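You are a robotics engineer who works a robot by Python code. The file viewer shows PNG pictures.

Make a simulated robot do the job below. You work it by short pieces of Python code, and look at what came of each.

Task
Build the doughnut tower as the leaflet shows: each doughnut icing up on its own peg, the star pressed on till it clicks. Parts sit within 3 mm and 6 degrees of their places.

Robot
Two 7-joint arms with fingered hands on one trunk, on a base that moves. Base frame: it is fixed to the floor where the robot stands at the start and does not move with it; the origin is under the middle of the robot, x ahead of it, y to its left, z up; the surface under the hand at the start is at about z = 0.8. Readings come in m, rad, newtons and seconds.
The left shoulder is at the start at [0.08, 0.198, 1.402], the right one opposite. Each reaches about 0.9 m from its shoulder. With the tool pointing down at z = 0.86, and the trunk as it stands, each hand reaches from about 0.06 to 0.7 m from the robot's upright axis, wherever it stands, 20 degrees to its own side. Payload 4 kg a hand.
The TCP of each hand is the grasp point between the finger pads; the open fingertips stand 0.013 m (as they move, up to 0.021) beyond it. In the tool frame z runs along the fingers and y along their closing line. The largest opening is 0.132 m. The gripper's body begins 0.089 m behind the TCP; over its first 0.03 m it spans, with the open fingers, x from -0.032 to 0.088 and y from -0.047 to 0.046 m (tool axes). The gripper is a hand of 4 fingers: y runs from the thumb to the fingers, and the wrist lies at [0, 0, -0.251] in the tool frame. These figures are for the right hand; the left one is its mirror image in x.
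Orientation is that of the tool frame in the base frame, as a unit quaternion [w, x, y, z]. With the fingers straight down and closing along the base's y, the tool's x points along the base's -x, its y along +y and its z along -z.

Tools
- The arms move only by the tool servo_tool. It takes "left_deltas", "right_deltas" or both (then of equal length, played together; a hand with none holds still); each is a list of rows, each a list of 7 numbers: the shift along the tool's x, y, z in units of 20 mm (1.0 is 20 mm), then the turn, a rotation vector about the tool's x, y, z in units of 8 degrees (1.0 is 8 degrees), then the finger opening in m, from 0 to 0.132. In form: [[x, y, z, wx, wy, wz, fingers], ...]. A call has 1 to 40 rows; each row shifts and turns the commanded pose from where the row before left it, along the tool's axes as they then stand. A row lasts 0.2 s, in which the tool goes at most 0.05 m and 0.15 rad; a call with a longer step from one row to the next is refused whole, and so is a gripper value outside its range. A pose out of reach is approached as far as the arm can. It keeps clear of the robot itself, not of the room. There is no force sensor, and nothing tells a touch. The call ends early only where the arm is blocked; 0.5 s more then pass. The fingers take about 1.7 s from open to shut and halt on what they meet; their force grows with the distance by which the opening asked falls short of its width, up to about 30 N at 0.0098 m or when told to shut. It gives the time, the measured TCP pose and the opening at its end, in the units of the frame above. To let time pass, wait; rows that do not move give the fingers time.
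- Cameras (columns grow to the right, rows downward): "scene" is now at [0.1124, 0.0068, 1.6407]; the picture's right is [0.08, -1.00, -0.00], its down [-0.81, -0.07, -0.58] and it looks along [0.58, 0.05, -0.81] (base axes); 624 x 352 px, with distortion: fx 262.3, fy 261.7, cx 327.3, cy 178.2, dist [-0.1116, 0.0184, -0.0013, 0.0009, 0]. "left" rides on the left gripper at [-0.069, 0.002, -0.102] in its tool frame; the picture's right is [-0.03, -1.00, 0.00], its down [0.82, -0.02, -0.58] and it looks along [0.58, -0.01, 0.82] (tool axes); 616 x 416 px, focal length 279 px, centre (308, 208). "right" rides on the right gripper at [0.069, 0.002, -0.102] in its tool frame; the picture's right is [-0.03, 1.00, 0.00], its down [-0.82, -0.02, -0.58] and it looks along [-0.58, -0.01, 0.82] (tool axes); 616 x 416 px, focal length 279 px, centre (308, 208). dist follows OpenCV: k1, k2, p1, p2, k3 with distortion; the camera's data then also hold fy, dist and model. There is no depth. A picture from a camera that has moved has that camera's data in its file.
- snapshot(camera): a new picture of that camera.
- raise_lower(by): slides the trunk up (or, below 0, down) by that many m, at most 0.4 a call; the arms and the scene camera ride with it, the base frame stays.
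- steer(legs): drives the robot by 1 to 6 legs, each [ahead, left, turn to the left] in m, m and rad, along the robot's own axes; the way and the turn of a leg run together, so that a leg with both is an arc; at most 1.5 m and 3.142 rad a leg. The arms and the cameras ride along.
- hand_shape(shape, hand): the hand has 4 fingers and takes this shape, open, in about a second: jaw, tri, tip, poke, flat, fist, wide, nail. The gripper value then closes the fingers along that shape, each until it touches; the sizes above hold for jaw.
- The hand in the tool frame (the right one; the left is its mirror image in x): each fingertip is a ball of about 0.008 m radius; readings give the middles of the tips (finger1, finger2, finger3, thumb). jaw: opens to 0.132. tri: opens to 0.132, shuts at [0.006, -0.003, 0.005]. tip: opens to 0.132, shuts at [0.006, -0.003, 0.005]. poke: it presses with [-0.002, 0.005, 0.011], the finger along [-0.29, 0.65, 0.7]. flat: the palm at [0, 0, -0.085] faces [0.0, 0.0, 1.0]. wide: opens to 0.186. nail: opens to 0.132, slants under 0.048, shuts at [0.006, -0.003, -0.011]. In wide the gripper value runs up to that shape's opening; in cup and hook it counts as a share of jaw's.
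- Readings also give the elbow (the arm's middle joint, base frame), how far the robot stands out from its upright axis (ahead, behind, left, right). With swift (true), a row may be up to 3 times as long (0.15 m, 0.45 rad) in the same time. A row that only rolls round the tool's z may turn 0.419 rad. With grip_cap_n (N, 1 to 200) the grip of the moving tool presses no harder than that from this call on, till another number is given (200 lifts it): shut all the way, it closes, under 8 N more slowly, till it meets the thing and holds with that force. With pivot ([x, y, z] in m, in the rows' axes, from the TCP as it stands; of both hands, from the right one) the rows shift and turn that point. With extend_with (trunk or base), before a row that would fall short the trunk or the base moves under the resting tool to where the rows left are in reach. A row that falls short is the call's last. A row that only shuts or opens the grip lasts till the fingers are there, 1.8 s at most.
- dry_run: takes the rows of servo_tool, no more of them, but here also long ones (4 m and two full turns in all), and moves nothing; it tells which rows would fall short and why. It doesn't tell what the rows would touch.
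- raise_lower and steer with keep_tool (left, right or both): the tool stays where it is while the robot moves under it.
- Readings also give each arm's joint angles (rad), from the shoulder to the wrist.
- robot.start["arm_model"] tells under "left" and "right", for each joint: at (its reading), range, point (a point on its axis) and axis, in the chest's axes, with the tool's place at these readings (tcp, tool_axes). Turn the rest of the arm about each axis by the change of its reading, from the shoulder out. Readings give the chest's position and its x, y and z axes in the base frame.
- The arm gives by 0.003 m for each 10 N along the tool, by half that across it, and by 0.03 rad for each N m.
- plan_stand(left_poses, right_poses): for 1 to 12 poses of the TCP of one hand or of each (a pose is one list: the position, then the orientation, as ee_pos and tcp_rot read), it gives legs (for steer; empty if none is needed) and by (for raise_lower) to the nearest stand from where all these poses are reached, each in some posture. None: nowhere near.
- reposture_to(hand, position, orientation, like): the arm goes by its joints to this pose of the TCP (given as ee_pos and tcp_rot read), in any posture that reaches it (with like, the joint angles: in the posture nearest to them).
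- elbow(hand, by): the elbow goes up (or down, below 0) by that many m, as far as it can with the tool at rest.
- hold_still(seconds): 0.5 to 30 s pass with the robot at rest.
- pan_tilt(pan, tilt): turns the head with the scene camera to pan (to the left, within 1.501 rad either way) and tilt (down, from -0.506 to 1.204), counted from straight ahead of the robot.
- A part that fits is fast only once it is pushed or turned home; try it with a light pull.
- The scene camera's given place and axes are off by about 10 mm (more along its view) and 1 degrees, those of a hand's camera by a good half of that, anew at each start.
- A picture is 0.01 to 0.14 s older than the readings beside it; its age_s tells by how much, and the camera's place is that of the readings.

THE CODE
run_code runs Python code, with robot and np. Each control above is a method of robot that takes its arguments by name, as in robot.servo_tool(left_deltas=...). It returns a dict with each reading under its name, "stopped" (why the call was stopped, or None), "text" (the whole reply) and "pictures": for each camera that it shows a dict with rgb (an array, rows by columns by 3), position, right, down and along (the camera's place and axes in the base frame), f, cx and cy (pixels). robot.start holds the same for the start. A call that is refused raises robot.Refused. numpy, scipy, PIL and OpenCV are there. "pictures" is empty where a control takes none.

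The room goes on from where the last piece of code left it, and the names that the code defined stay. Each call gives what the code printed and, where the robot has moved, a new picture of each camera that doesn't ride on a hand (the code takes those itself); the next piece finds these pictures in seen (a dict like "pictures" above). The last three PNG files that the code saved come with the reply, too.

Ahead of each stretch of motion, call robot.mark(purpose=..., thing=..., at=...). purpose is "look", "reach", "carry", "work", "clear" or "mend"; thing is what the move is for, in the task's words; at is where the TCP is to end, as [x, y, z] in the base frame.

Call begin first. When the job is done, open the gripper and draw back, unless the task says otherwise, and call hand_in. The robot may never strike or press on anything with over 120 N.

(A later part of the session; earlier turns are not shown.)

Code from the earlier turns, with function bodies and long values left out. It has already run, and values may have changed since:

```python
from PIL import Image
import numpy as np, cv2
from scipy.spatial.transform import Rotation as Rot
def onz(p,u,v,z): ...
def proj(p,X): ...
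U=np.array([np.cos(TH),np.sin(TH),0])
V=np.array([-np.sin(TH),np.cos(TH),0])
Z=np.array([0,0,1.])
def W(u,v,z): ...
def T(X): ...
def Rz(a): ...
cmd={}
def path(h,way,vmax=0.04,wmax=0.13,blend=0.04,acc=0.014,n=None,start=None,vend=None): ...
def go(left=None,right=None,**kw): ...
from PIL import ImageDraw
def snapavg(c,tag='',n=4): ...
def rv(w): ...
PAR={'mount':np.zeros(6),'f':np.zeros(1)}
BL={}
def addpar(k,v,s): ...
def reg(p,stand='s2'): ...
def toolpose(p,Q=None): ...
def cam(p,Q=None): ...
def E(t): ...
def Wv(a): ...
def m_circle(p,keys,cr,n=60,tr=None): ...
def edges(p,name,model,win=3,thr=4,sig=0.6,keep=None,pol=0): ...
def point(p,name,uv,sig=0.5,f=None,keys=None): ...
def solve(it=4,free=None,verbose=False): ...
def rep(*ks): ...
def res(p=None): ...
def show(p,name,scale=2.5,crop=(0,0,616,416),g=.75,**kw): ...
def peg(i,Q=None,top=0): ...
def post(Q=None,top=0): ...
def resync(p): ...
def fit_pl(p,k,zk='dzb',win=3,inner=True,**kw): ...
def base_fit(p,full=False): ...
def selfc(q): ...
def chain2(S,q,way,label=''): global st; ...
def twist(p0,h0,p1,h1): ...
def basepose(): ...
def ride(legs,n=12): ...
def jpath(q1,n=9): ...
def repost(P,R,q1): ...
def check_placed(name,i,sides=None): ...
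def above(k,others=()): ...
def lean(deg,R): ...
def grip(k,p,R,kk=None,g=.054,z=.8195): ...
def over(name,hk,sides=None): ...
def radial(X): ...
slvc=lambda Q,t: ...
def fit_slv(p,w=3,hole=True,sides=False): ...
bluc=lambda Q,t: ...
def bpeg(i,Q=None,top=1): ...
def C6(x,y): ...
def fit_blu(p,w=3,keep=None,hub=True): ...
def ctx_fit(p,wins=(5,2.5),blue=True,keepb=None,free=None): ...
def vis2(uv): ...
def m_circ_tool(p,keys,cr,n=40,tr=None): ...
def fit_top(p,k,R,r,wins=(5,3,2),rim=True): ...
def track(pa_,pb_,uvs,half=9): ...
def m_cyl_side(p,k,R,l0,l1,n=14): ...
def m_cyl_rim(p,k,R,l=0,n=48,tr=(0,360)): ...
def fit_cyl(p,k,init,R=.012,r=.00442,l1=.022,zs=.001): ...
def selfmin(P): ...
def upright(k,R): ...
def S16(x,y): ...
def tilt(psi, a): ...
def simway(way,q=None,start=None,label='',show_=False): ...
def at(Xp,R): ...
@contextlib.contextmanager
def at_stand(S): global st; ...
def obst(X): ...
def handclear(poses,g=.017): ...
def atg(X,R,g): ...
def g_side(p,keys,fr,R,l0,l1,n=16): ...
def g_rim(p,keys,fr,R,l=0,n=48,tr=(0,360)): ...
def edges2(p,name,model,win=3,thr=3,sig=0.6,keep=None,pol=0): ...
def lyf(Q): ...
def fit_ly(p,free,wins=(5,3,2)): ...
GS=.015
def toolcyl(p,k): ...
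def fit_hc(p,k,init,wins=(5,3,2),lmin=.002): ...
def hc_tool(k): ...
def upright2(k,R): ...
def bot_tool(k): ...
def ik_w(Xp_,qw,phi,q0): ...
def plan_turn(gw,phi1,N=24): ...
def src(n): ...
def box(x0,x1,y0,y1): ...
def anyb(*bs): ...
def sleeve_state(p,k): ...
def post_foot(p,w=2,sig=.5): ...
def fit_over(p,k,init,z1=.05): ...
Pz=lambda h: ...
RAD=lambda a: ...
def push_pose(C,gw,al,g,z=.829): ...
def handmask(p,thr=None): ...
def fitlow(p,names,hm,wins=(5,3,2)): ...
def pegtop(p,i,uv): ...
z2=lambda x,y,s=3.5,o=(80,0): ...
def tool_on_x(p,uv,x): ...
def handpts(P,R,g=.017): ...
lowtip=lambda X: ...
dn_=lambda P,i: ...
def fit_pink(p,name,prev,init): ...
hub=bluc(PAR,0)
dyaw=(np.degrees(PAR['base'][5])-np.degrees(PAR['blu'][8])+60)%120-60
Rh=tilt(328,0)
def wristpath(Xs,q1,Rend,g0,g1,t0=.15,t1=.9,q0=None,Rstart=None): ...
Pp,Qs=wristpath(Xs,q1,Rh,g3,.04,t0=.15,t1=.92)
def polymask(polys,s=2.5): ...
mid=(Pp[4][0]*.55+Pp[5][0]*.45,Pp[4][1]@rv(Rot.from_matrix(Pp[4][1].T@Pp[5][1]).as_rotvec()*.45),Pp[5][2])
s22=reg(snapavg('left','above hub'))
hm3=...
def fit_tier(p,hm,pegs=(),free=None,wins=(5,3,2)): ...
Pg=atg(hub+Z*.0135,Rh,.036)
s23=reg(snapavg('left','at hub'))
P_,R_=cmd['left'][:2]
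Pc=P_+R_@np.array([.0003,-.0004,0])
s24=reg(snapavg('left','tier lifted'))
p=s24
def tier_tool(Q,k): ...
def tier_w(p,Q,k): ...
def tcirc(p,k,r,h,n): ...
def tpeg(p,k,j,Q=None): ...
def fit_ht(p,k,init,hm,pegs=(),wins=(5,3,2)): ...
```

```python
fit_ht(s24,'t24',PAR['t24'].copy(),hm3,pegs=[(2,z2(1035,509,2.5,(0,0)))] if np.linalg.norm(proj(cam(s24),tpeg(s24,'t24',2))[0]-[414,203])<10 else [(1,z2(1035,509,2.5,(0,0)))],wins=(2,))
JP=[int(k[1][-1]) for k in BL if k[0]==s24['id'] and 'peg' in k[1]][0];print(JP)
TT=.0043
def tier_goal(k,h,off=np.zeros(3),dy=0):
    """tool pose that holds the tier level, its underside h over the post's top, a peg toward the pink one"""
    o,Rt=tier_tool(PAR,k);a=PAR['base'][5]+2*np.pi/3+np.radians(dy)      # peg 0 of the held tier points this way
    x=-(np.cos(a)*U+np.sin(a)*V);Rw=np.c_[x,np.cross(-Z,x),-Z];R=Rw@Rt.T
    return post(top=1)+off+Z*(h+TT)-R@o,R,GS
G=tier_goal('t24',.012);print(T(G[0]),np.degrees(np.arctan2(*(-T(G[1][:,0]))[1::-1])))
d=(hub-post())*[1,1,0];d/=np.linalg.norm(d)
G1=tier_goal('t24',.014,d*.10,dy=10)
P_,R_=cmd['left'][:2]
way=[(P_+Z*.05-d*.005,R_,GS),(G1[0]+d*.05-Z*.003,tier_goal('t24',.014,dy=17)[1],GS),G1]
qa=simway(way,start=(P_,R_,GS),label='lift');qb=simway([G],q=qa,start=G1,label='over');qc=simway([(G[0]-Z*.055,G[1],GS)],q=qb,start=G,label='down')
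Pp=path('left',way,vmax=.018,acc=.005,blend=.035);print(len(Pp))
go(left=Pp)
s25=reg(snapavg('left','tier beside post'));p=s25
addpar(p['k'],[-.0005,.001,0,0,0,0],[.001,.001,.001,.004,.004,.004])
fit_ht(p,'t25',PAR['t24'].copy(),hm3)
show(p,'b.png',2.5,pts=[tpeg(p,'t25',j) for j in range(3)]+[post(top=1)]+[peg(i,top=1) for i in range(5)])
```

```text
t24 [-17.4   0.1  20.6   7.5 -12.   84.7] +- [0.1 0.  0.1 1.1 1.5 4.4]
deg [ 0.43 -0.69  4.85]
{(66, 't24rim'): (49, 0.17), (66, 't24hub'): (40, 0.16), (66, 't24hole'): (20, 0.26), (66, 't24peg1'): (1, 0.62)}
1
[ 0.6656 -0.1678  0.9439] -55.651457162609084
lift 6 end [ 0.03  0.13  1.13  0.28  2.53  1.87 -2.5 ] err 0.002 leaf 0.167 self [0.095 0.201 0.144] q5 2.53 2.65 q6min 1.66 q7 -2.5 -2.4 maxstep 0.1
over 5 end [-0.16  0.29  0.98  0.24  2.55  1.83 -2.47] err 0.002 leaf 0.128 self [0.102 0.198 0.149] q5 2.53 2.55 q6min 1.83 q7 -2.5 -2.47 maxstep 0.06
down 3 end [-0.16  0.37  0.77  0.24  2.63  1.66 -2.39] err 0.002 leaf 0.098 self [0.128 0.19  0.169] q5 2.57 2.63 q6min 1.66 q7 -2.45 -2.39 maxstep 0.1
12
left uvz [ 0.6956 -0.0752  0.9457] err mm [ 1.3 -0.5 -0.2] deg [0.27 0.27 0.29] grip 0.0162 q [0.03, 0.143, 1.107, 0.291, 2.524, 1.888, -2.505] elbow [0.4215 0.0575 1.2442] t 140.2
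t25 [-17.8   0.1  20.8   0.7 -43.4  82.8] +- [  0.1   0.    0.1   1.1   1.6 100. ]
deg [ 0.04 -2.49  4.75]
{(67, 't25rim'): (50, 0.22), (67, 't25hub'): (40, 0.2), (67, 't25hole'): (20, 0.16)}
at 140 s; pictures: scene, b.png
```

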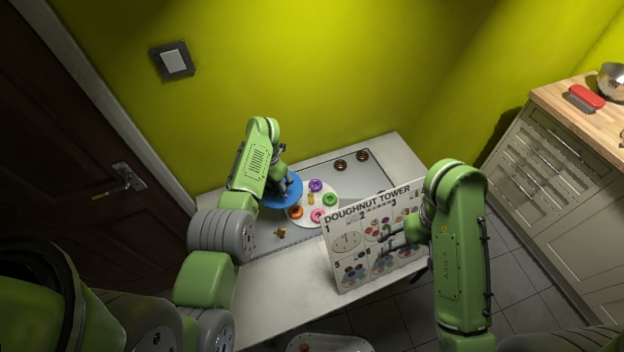

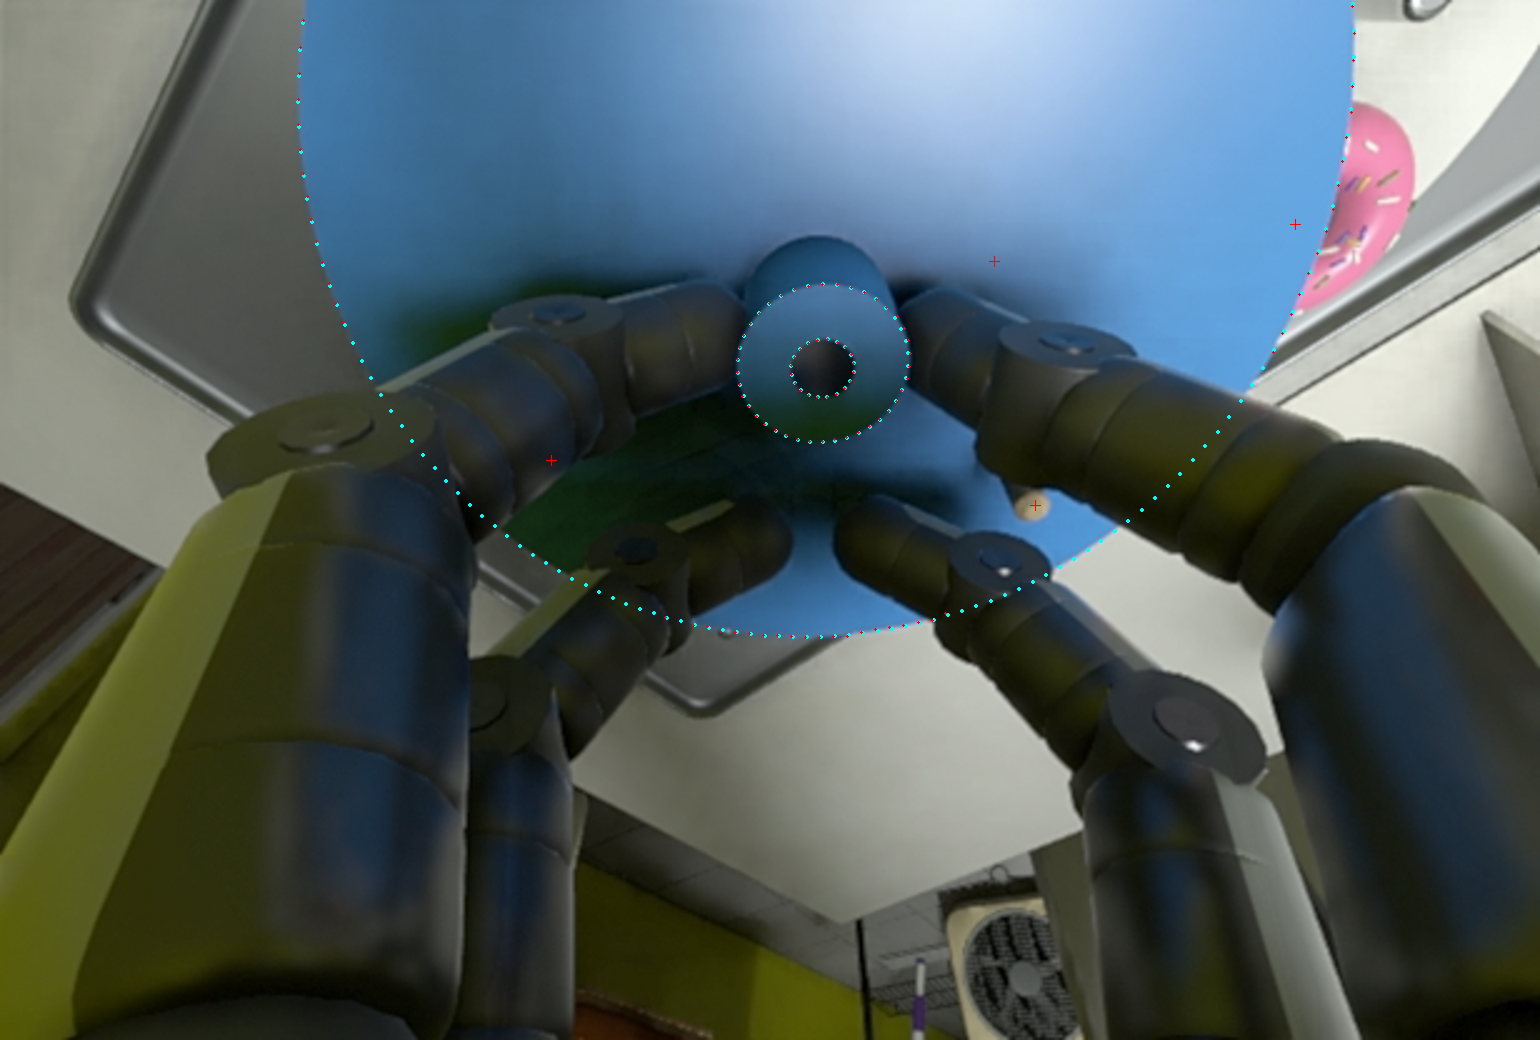

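```python
p=s25
for k in ('tableFR','tableNR','footFL','gus1','gus2','ptop'): print(k,PAR[k].round(4),proj(cam(p),Wv(PAR[k]))[0].round(1)*2.5)
print(proj(cam(p),post(top=1)))
show(p,'a.png',8,(520,0,616,140),pts=[post(top=1)]+[post(top=1)-Z*.001+.0039*E(np.array([t]))[0] for t in np.linspace(0,6.28,16)]+[Wv(PAR[k]) for k in ('footFL','gus1','gus2')])
show(p,'b.png',8,(225,240,440,385))
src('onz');print(T(onz(cam(p),z2(843,924,2.5,(0,0)),PAR['tableNR'][2])))
```

```text
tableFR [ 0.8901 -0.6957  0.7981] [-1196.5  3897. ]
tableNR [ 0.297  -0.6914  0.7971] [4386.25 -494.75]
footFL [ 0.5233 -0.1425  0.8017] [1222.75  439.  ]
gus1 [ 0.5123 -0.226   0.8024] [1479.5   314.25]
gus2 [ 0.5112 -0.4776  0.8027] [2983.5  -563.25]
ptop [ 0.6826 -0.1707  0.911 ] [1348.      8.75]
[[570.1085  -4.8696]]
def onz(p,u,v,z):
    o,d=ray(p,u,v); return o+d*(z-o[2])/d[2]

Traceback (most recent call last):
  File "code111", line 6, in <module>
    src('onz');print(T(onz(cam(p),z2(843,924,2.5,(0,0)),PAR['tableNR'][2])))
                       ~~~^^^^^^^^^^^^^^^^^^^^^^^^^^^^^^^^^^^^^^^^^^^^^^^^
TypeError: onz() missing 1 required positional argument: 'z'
at 140 s; pictures: a.png, b.png
```

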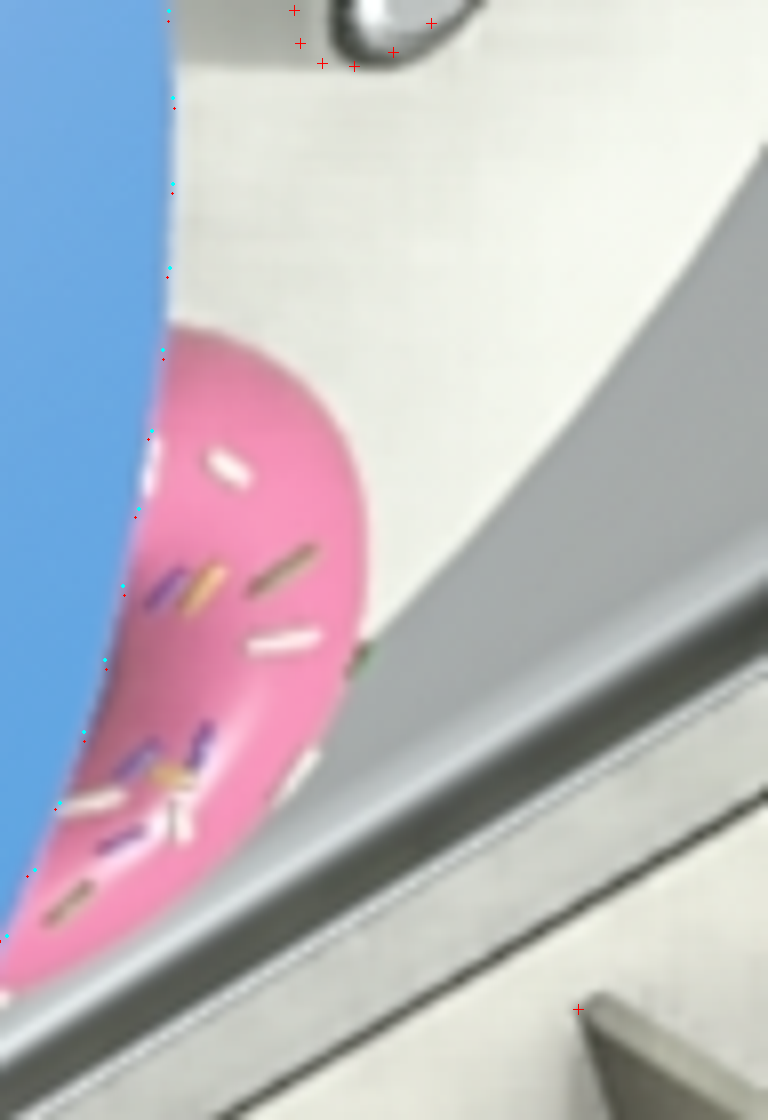

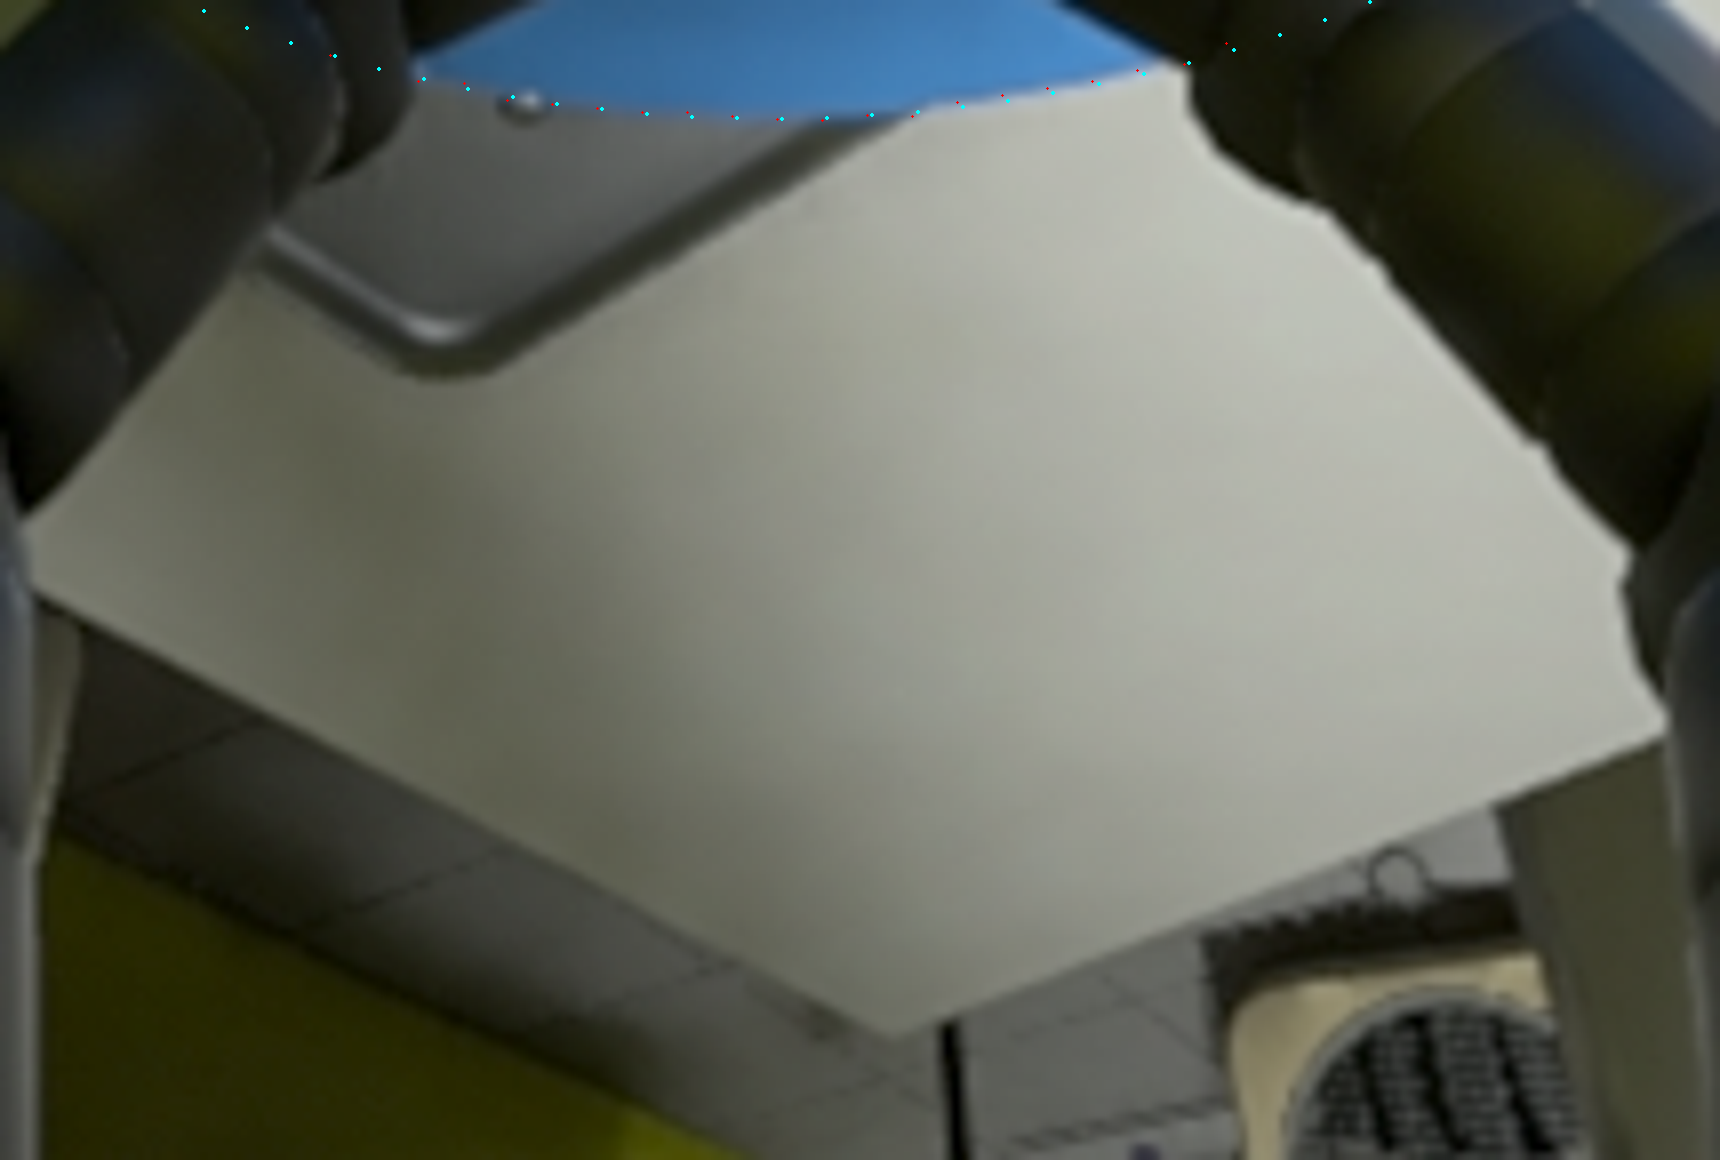

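```python
p=s25
def m_line(key,ax,t0,t1,n=20):
    """line along table axis ax (0: u, 1: v): params [offset, slope, z]"""
    t=np.linspace(t0,t1,n);A,B=(U,V) if ax==0 else (V,U)
    def f(Q): q=Q[key];return np.outer(t,A)+np.outer(q[0]+q[1]*(t-q[3]),B)+Z*q[2]
    return [key],f,np.tile(B,(n,1)),np.tile(A,(n,1))
c=cam(p);cn=T(onz(c,*z2(888,1038,8,(225,240)),.7975));print(cn)
for w in (5,3,2):
    edges(p,'ptip',m_circle(p,['base'],lambda Q:(post(Q,1)-Z*.001,Q['base'][9]),24),w,sig=.5,pol=1,keep=lambda uv:(uv[:,1]>2)&(uv[:,0]>561))
    edges(p,'plate',m_circle(p,['base'],lambda Q:(post(Q),Q['base'][3]),240),w,sig=.8,keep=box(569,614,15,76))
    fit_pl(p,'pink8',win=w,inner=False,keep=lambda uv:(uv[:,0]>545-(uv[:,1]-60)*.35)&(uv[:,1]<124))
    solve(2,free=[p['k']])
rep(p['k']);res(p)
c=cam(p);cn=T(onz(c,*z2(888,1038,8,(225,240)),.7975));print(cn)
print('tray near',T(onz(c,*z2(768,655,8,(520,0)),.808)),T(onz(c,*z2(0,1118,8,(520,0)),.808)),T(onz(c,*z2(800,185,8,(225,240)),.808)),T(onz(c,*z2(520,355,8,(225,240)),.808)))
print('tray left',T(onz(c,*z2(380,355,8,(225,240)),.808)),T(onz(c,*z2(200,400,2.5,(0,0)),.808)))
print('foot far',T(onz(c,*z2(768,790,8,(520,0)),.8017)),T(onz(c,*z2(230,1118,8,(520,0)),.8017)))
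show(p,'a.png',8,(520,0,616,140),pts=[post(top=1)]+[Wv(PAR[k]) for k in ('footFL','gus1','gus2')])
```

```text
[0.3047 0.2369 0.7975]
shot67 [ 0.3  2.  -0.6 -0.2  2.6 -0.7] +- [0.4 0.5 0.8 2.4 2.7 3.2]
{(67, 't25rim'): (50, 0.22), (67, 't25hub'): (40, 0.2), (67, 't25hole'): (20, 0.16), (67, 'ptip'): (6, 0.06), (67, 'plate'): (12, 0.14), (67, 'pink8'): (27, 0.34)}
[0.3046 0.2387 0.7975]
tray near [ 0.5454 -0.2439  0.808 ] [ 0.5475 -0.1744  0.808 ] [0.5467 0.0513 0.808 ] [0.5477 0.1108 0.808 ]
tray left [0.5632 0.1273 0.808 ] [0.8035 0.1229 0.808 ]
foot far [ 0.5251 -0.2448  0.8017] [ 0.5248 -0.1944  0.8017]
at 140 s; pictures: a.png
```

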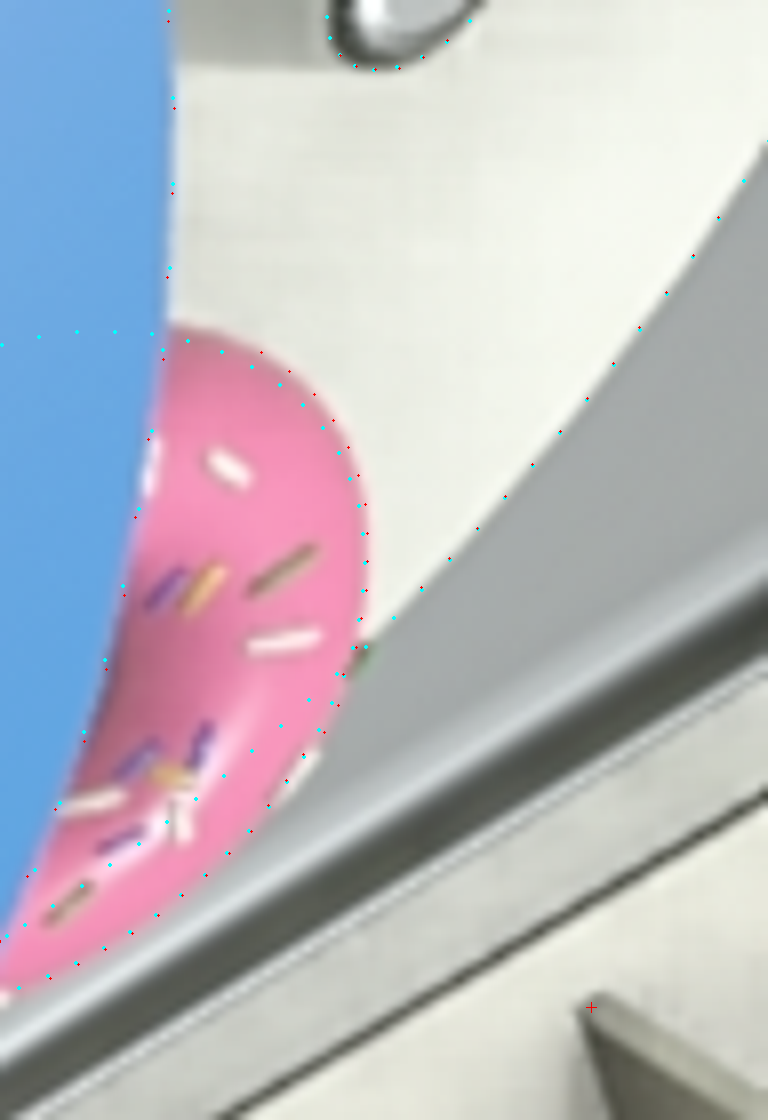

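```python
fit_ht(s25,'t25',PAR['t25'].copy(),hm3,pegs=[(1,z2(1031,506,2.5,(0,0)))],wins=(2,))
resync(s25)
G=tier_goal('t25',.006)
robot.mark(purpose='carry',thing='blue tier',at=[float(x) for x in G[0]-Z*.048])
go(left=path('left',[(G[0]+d*.015+Z*.006,G[1],GS),G],vmax=.016,acc=.004,blend=.012))
s26=reg(snapavg('left','tier over post'));p=s26
addpar(p['k'],PAR[s25['k']].copy(),[.001,.001,.001,.003,.003,.003])
fit_ht(p,'t26',PAR['t25'].copy(),hm3)
def tier_state(p,k):
    o,Rt=tier_w(p,PAR,k);bot=o+Rt[:,2]*TT;x=T(-Rt[:,0])
    print('underside - post top mm',(T(bot-post(top=1))*1000).round(2),'axis',T(Rt[:,2]).round(4),'yaw err',round((np.degrees(np.arctan2(x[1],x[0])-PAR['base'][5])+60)%120-60,2))
tier_state(p,'t26')
show(p,'b.png',2.5,pts=[tpeg(p,'t26',j) for j in range(3)]+[post(top=1)]+[Wv(PAR[k]) for k in ('footFL','gus1','gus2')]+[W(*cn)])
```

```text
t25 [-17.9   0.1  20.8   0.6 -44.2  92.4] +- [0.1 0.  0.1 1.1 1.6 4.5]
deg [ 0.04 -2.53  5.3 ]
{(67, 't25rim'): (49, 0.25), (67, 't25hub'): (40, 0.18), (67, 't25hole'): (20, 0.16), (67, 'ptip'): (6, 0.06), (67, 'plate'): (12, 0.14), (67, 'pink8'): (27, 0.34), (67, 't25peg1'): (1, 0.64)}
left uvz [ 0.6647 -0.1702  0.94  ] err mm [-1.  -2.2  1.2] deg [ 0.25 -0.27 -0.14] grip 0.0159 q [-0.162, 0.337, 0.918, 0.237, 2.532, 1.855, -2.471] elbow [0.428  0.0032 1.2504] t 142.7
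t26 [-18.2   0.   21.1  -8.  -66.   75.7] +- [ 0.1  0.   0.1  1.1  1.7 99.6]
deg [-0.46 -3.78  4.34]
{(68, 't26rim'): (50, 0.2), (68, 't26hub'): (40, 0.25), (68, 't26hole'): (20, 0.06)}
underside - post top mm [-0.6  -0.88  6.01] axis [ 0.0217 -0.0087 -0.9997] yaw err 0.73
at 143 s; pictures: scene, b.png
```

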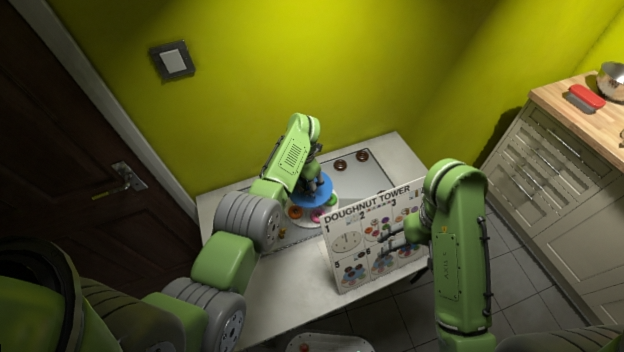

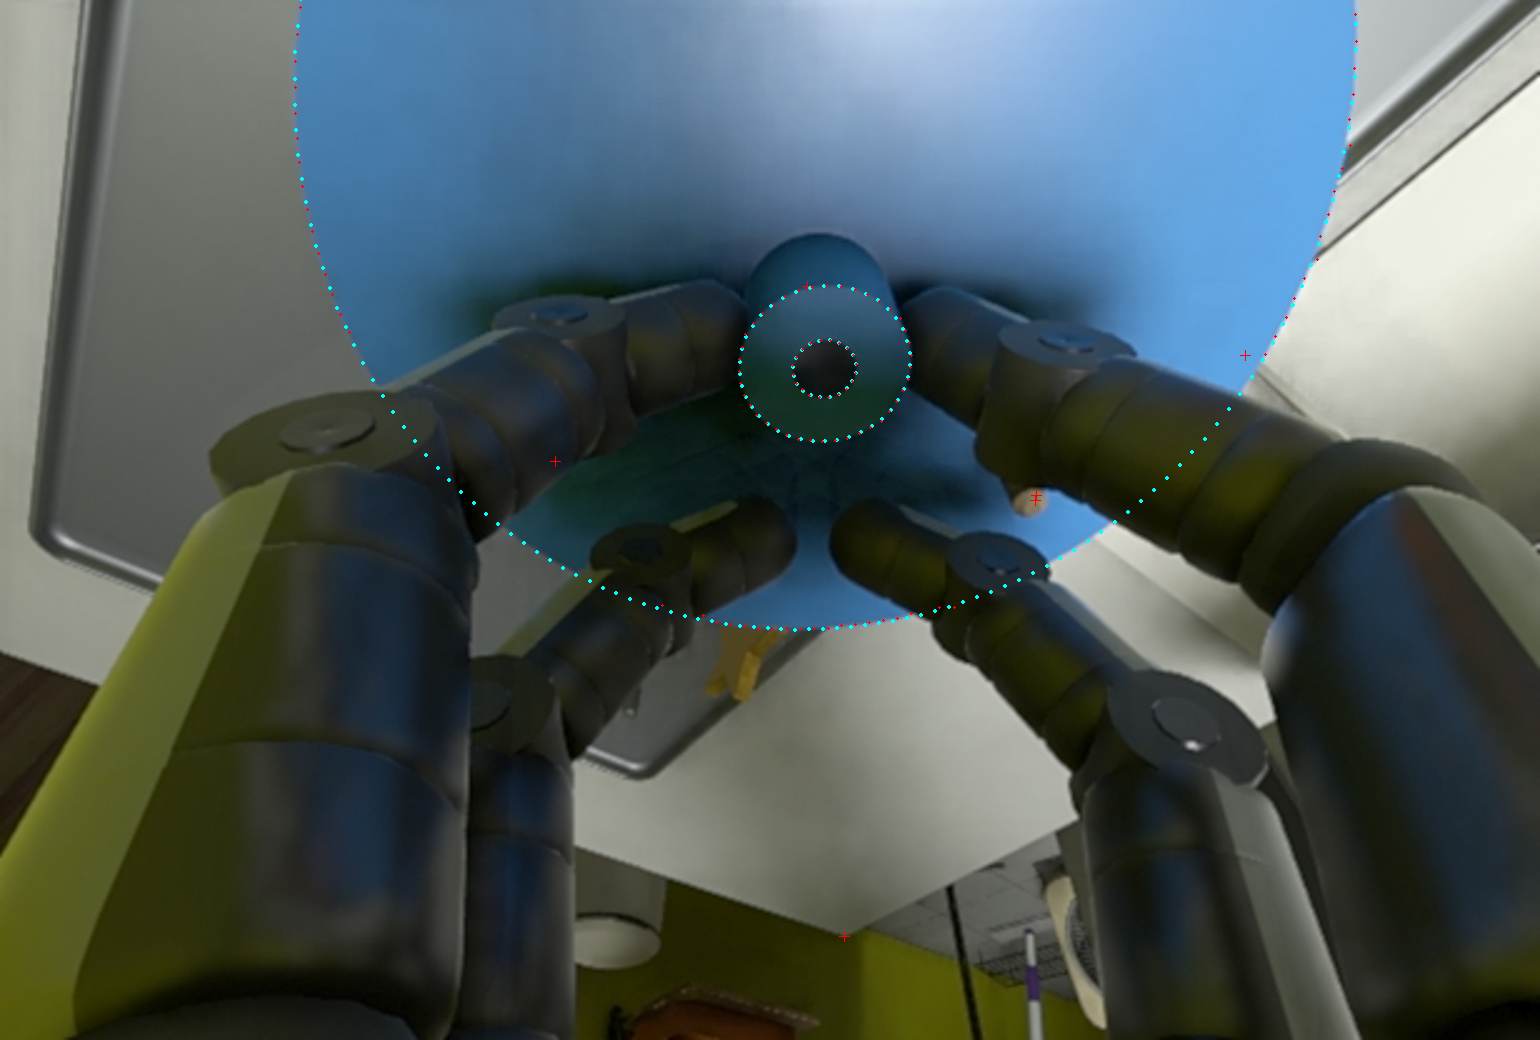

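```python
c=cam(s25)
print('tray far',T(onz(c,*z2(205,0,2.5,(0,0)),.808)),T(onz(c,*z2(78,275,2.5,(0,0)),.808)),'tab left',T(onz(c,*z2(10,487,2.5,(0,0)),.7975)),T(onz(c,*z2(160,565,2.5,(0,0)),.7975)),'near',T(onz(c,*z2(1075,831,2.5,(0,0)),.7975)))
a_=T(onz(c,*z2(205,0,2.5,(0,0)),.808));b_=T(onz(c,*z2(78,275,2.5,(0,0)),.808))
sg=[.004,.01,.002,1e-6]
addpar('Lfar',[(a_[0]+b_[0])/2,0,.808,0.0],sg);addpar('Lnear',[.547,0,.808,-.1],sg);addpar('Lleft',[.125,-.015,.808,.68],sg)
addpar('Tleft',[.2387,0,.7975,.3],sg);addpar('Tnear',[.3046,0,.7975,.24],sg);addpar('Ffar',[.525,0,.8017,-.22],sg)
LN={'Lfar':(1,-.2,.11,40),'Lnear':(1,-.34,.11,90),'Lleft':(0,.565,.84,60),'Tleft':(0,.31,.89,80),'Tnear':(1,0,.23,40),'Ffar':(1,-.34,-.18,40)}
def vis_t(p,k):
    ring=proj(cam(p),tcirc(p,k,.083,0,80)[1](PAR));im=Image.new('L',(616,416),255);d_=ImageDraw.Draw(im);d_.polygon([tuple(x) for x in ring],fill=0)
    for poly in ([(0,1040),(0,840),(190,500),(195,440),(370,380),(700,400),(800,540),(700,650),(590,760),(590,1040)],[(1540,1040),(1540,480),(1350,420),(830,500),(930,660),(1060,790),(1075,1040)],[(695,620),(800,620),(760,712),(695,710)]): d_.polygon([(x/2.5,y/2.5) for x,y in poly],fill=0)
    m=np.array(im)>0
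    return lambda uv:m[np.clip(uv[:,1].round().astype(int),0,415),np.clip(uv[:,0].round().astype(int),0,615)]
def lines(p,k,w):
    vv=vis_t(p,k)
    for n,(ax,t0,t1,N) in LN.items(): edges2(p,n,m_line(n,ax,t0,t1,N),w,thr=3,sig=1.0,keep=vv)
for w in (3,2):
    lines(s25,'t25',w);solve(2,free=list(LN))
for w in (4,2.5,2):
    lines(s25,'t25',2);lines(s26,'t26',w);solve(2,free=list(LN)+[s25['k'],s26['k']])
res(s25);res(s26);rep(s25['k']);rep(s26['k']);tier_state(s26,'t26')
show(s25,'a.png',2.5);show(s26,'b.png',2.5)
```

```text
tray far [ 0.8475 -0.0009  0.808 ] [0.8486 0.1046 0.808 ] tab left [0.8461 0.2338 0.7975] [0.7872 0.2337 0.7975] near [0.3026 0.0442 0.7975]
{(67, 't25rim'): (49, 0.25), (67, 't25hub'): (40, 0.18), (67, 't25hole'): (20, 0.16), (67, 'ptip'): (6, 0.05), (67, 'plate'): (12, 0.19), (67, 'pink8'): (27, 0.37), (67, 't25peg1'): (1, 0.64), (67, 'Lfar'): (14, 0.06), (67, 'Lnear'): (20, 0.11), (67, 'Lleft'): (14, 0.04), (67, 'Tleft'): (40, 0.11), (67, 'Tnear'): (31, 0.07), (67, 'Ffar'): (16, 0.07)}
{(68, 't26rim'): (50, 0.2), (68, 't26hub'): (40, 0.25), (68, 't26hole'): (20, 0.06), (68, 'Lfar'): (27, 0.07), (68, 'Lnear'): (27, 0.12), (68, 'Lleft'): (12, 0.09), (68, 'Tleft'): (35, 0.13), (68, 'Tnear'): (36, 0.13), (68, 'Ffar'): (12, 0.03)}
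shot67 [ 0.1  1.9 -0.6  0.1  2.6  0.1] +- [0.3 0.4 0.6 1.7 1.7 2.1]
shot68 [ 0.3  1.7 -0.4 -0.2  2.8  0. ] +- [0.5 0.8 0.6 1.9 1.7 2.1]
underside - post top mm [-0.58 -1.14  6.22] axis [ 0.0215 -0.0086 -0.9997] yaw err 0.77
at 143 s; pictures: a.png, b.png
```

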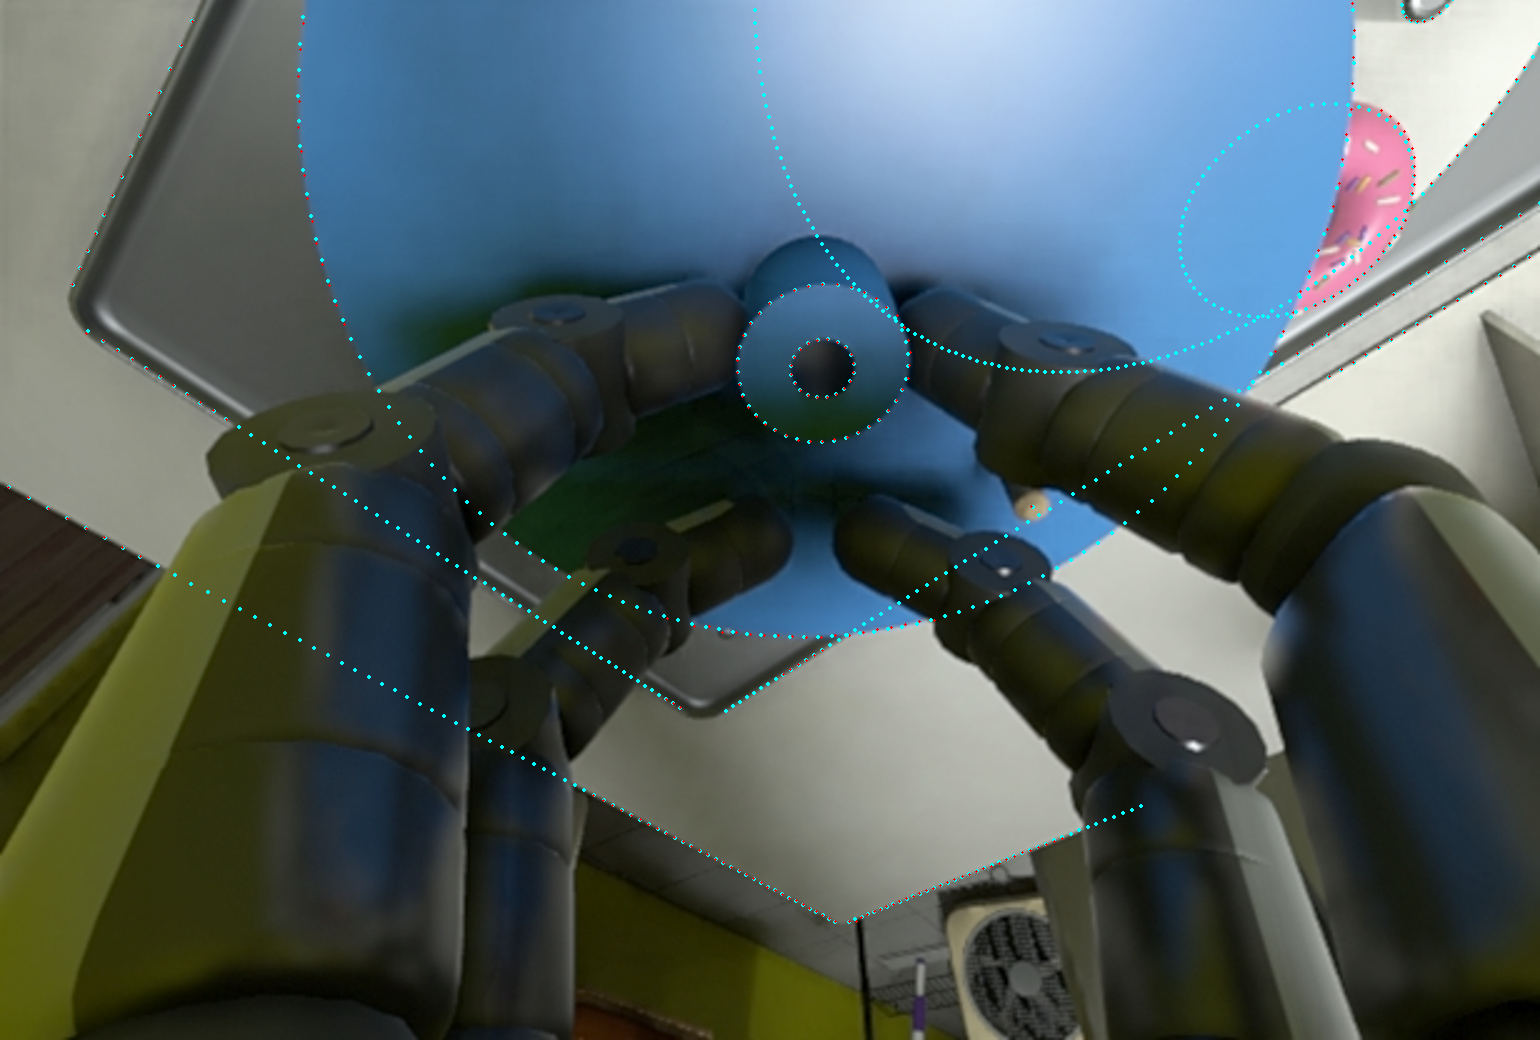

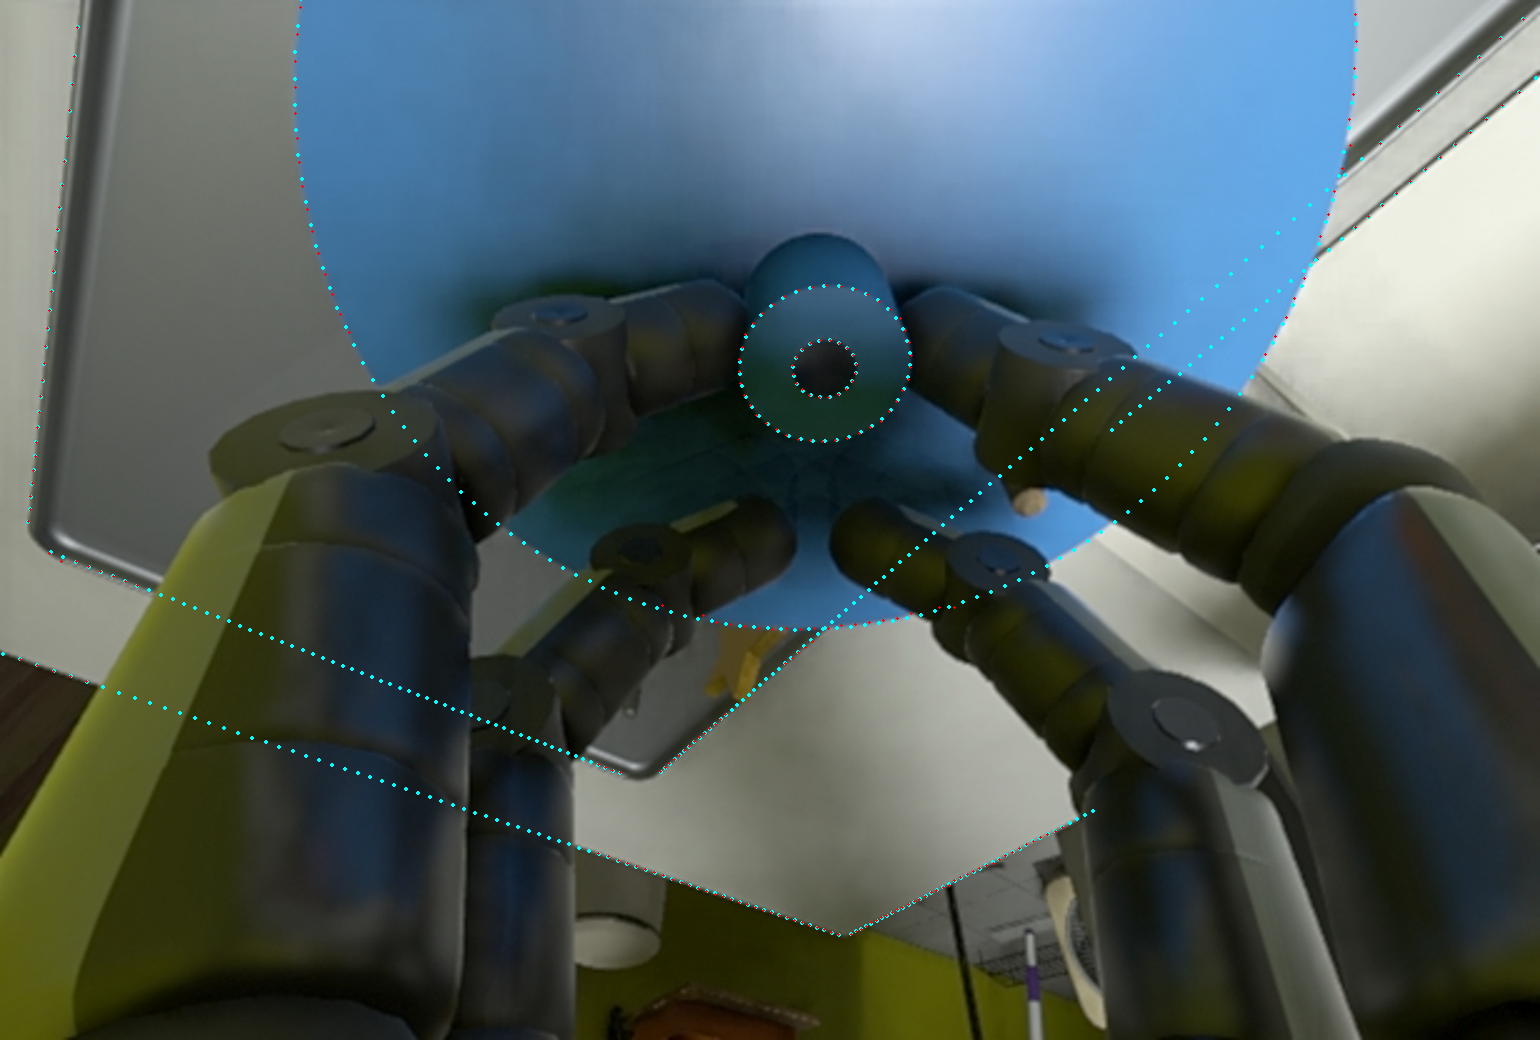

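```python
fit_ht(s26,'t26',PAR['t26'].copy(),hm3,pegs=[(1,z2(1028,501,2.5,(0,0)))],wins=(2,));tier_state(s26,'t26')
resync(s26)
go(left=[tier_goal('t26',h,V*.0002) for h in (.0045,.0025,.001,-.001,-.003,-.006)])
s27=reg(snapavg('left','tier threaded'));p=s27
def fit_tp(p,k,prev,kp):
    addpar(p['k'],PAR[prev['k']].copy(),[.001,.001,.001,.003,.003,.003])
    fit_ht(p,k,PAR[kp].copy(),hm3)
    for w in (4,2.5,2): lines(p,k,w);solve(2,free=[p['k']])
    rep(p['k']);tier_state(p,k);show(p,'b.png',2.5,pts=[tpeg(p,k,j) for j in range(3)]+[post(top=1)])
fit_tp(s27,'t27',s26,'t26')
```

```text
t26 [-18.2   0.   21.1  -8.7 -67.1  94.6] +- [0.1 0.  0.1 1.1 1.7 4.6]
deg [-0.5  -3.85  5.42]
{(68, 't26rim'): (49, 0.21), (68, 't26hub'): (40, 0.28), (68, 't26hole'): (20, 0.1), (68, 'Lfar'): (27, 0.07), (68, 'Lnear'): (27, 0.12), (68, 'Lleft'): (12, 0.09), (68, 'Tleft'): (35, 0.13), (68, 'Tnear'): (36, 0.13), (68, 'Ffar'): (12, 0.03), (68, 't26peg1'): (1, 1.22)}
underside - post top mm [-0.55 -1.14  6.16] axis [ 0.0228 -0.0092 -0.9997] yaw err -0.31
left uvz [ 0.666  -0.1678  0.9268] err mm [-0.1  0.  -0.7] deg [-0.12 -0.47 -0.41] grip 0.015 q [-0.157, 0.389, 0.841, 0.223, 2.55, 1.827, -2.464] elbow [0.4368 0.002  1.2524] t 144.4
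t27 [-18.3   0.1  21.4 -13.2 -73.4  92.8] +- [  0.1   0.    0.1   1.1   1.8 100. ]
deg [-0.76 -4.21  5.32]
{(69, 't27rim'): (48, 0.28), (69, 't27hub'): (40, 0.21), (69, 't27hole'): (20, 0.12)}
shot69 [ 0.7  1.3  0.  -0.2  2.2  1.4] +- [0.3 0.7 0.2 1.3 0.8 1.1]
underside - post top mm [ 1.01  0.95 -7.15] axis [ 0.0128 -0.0044 -0.9999] yaw err -0.24
at 144 s; pictures: scene, b.png
```

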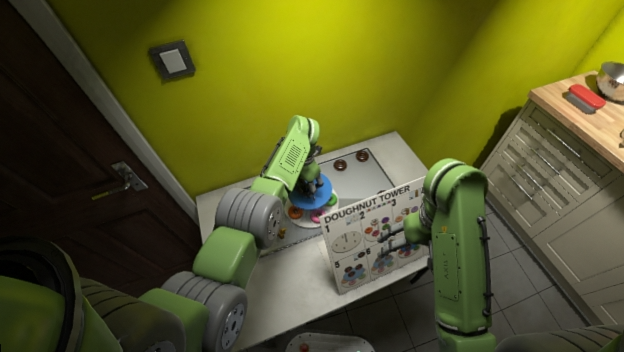

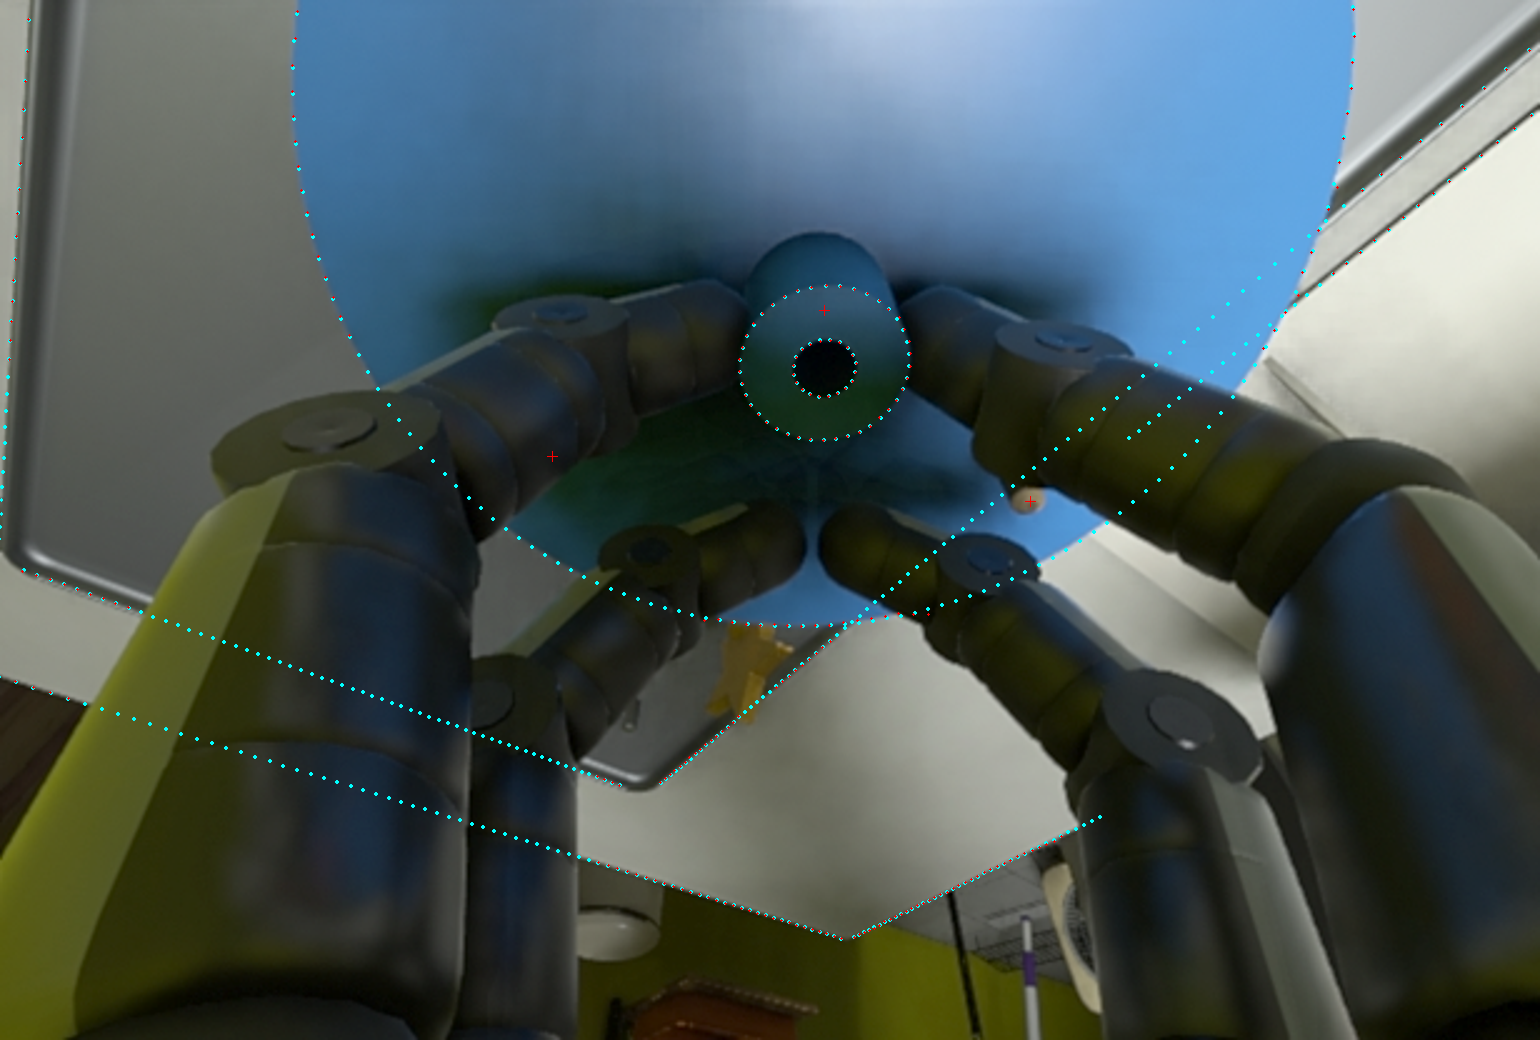

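```python
resync(s27)
off=U*.0002+V*.0005
go(left=[tier_goal('t27',h,off) for h in (-.011,-.018,-.026,-.033,-.038,-.0405,-.0415)])
s28=reg(snapavg('left','tier seated'));fit_tp(s28,'t28',s27,'t27')
```

```text
left uvz [ 0.6651 -0.1684  0.8945] err mm [-1.2 -0.8  2.1] deg [-0.05 -0.21  0.42] grip 0.0143 q [-0.155, 0.466, 0.665, 0.246, 2.597, 1.742, -2.416] elbow [ 0.4416 -0.0039  1.2376] t 147.1
t28 [-18.6   0.5  21.8 -11.5 -70.7  91.9] +- [  0.1   0.    0.1   1.1   1.6 100. ]
deg [-0.66 -4.05  5.26]
{(70, 't28rim'): (50, 0.13), (70, 't28hub'): (40, 0.29), (70, 't28hole'): (17, 0.29)}
shot70 [ 1.   1.1 -0.7 -2.8  2.8  0.3] +- [0.6 0.9 0.5 1.4 0.9 1.3]
underside - post top mm [  0.52   0.19 -41.09] axis [-0.0046 -0.0018 -1.    ] yaw err 0.46
at 147 s; pictures: scene, b.png
```

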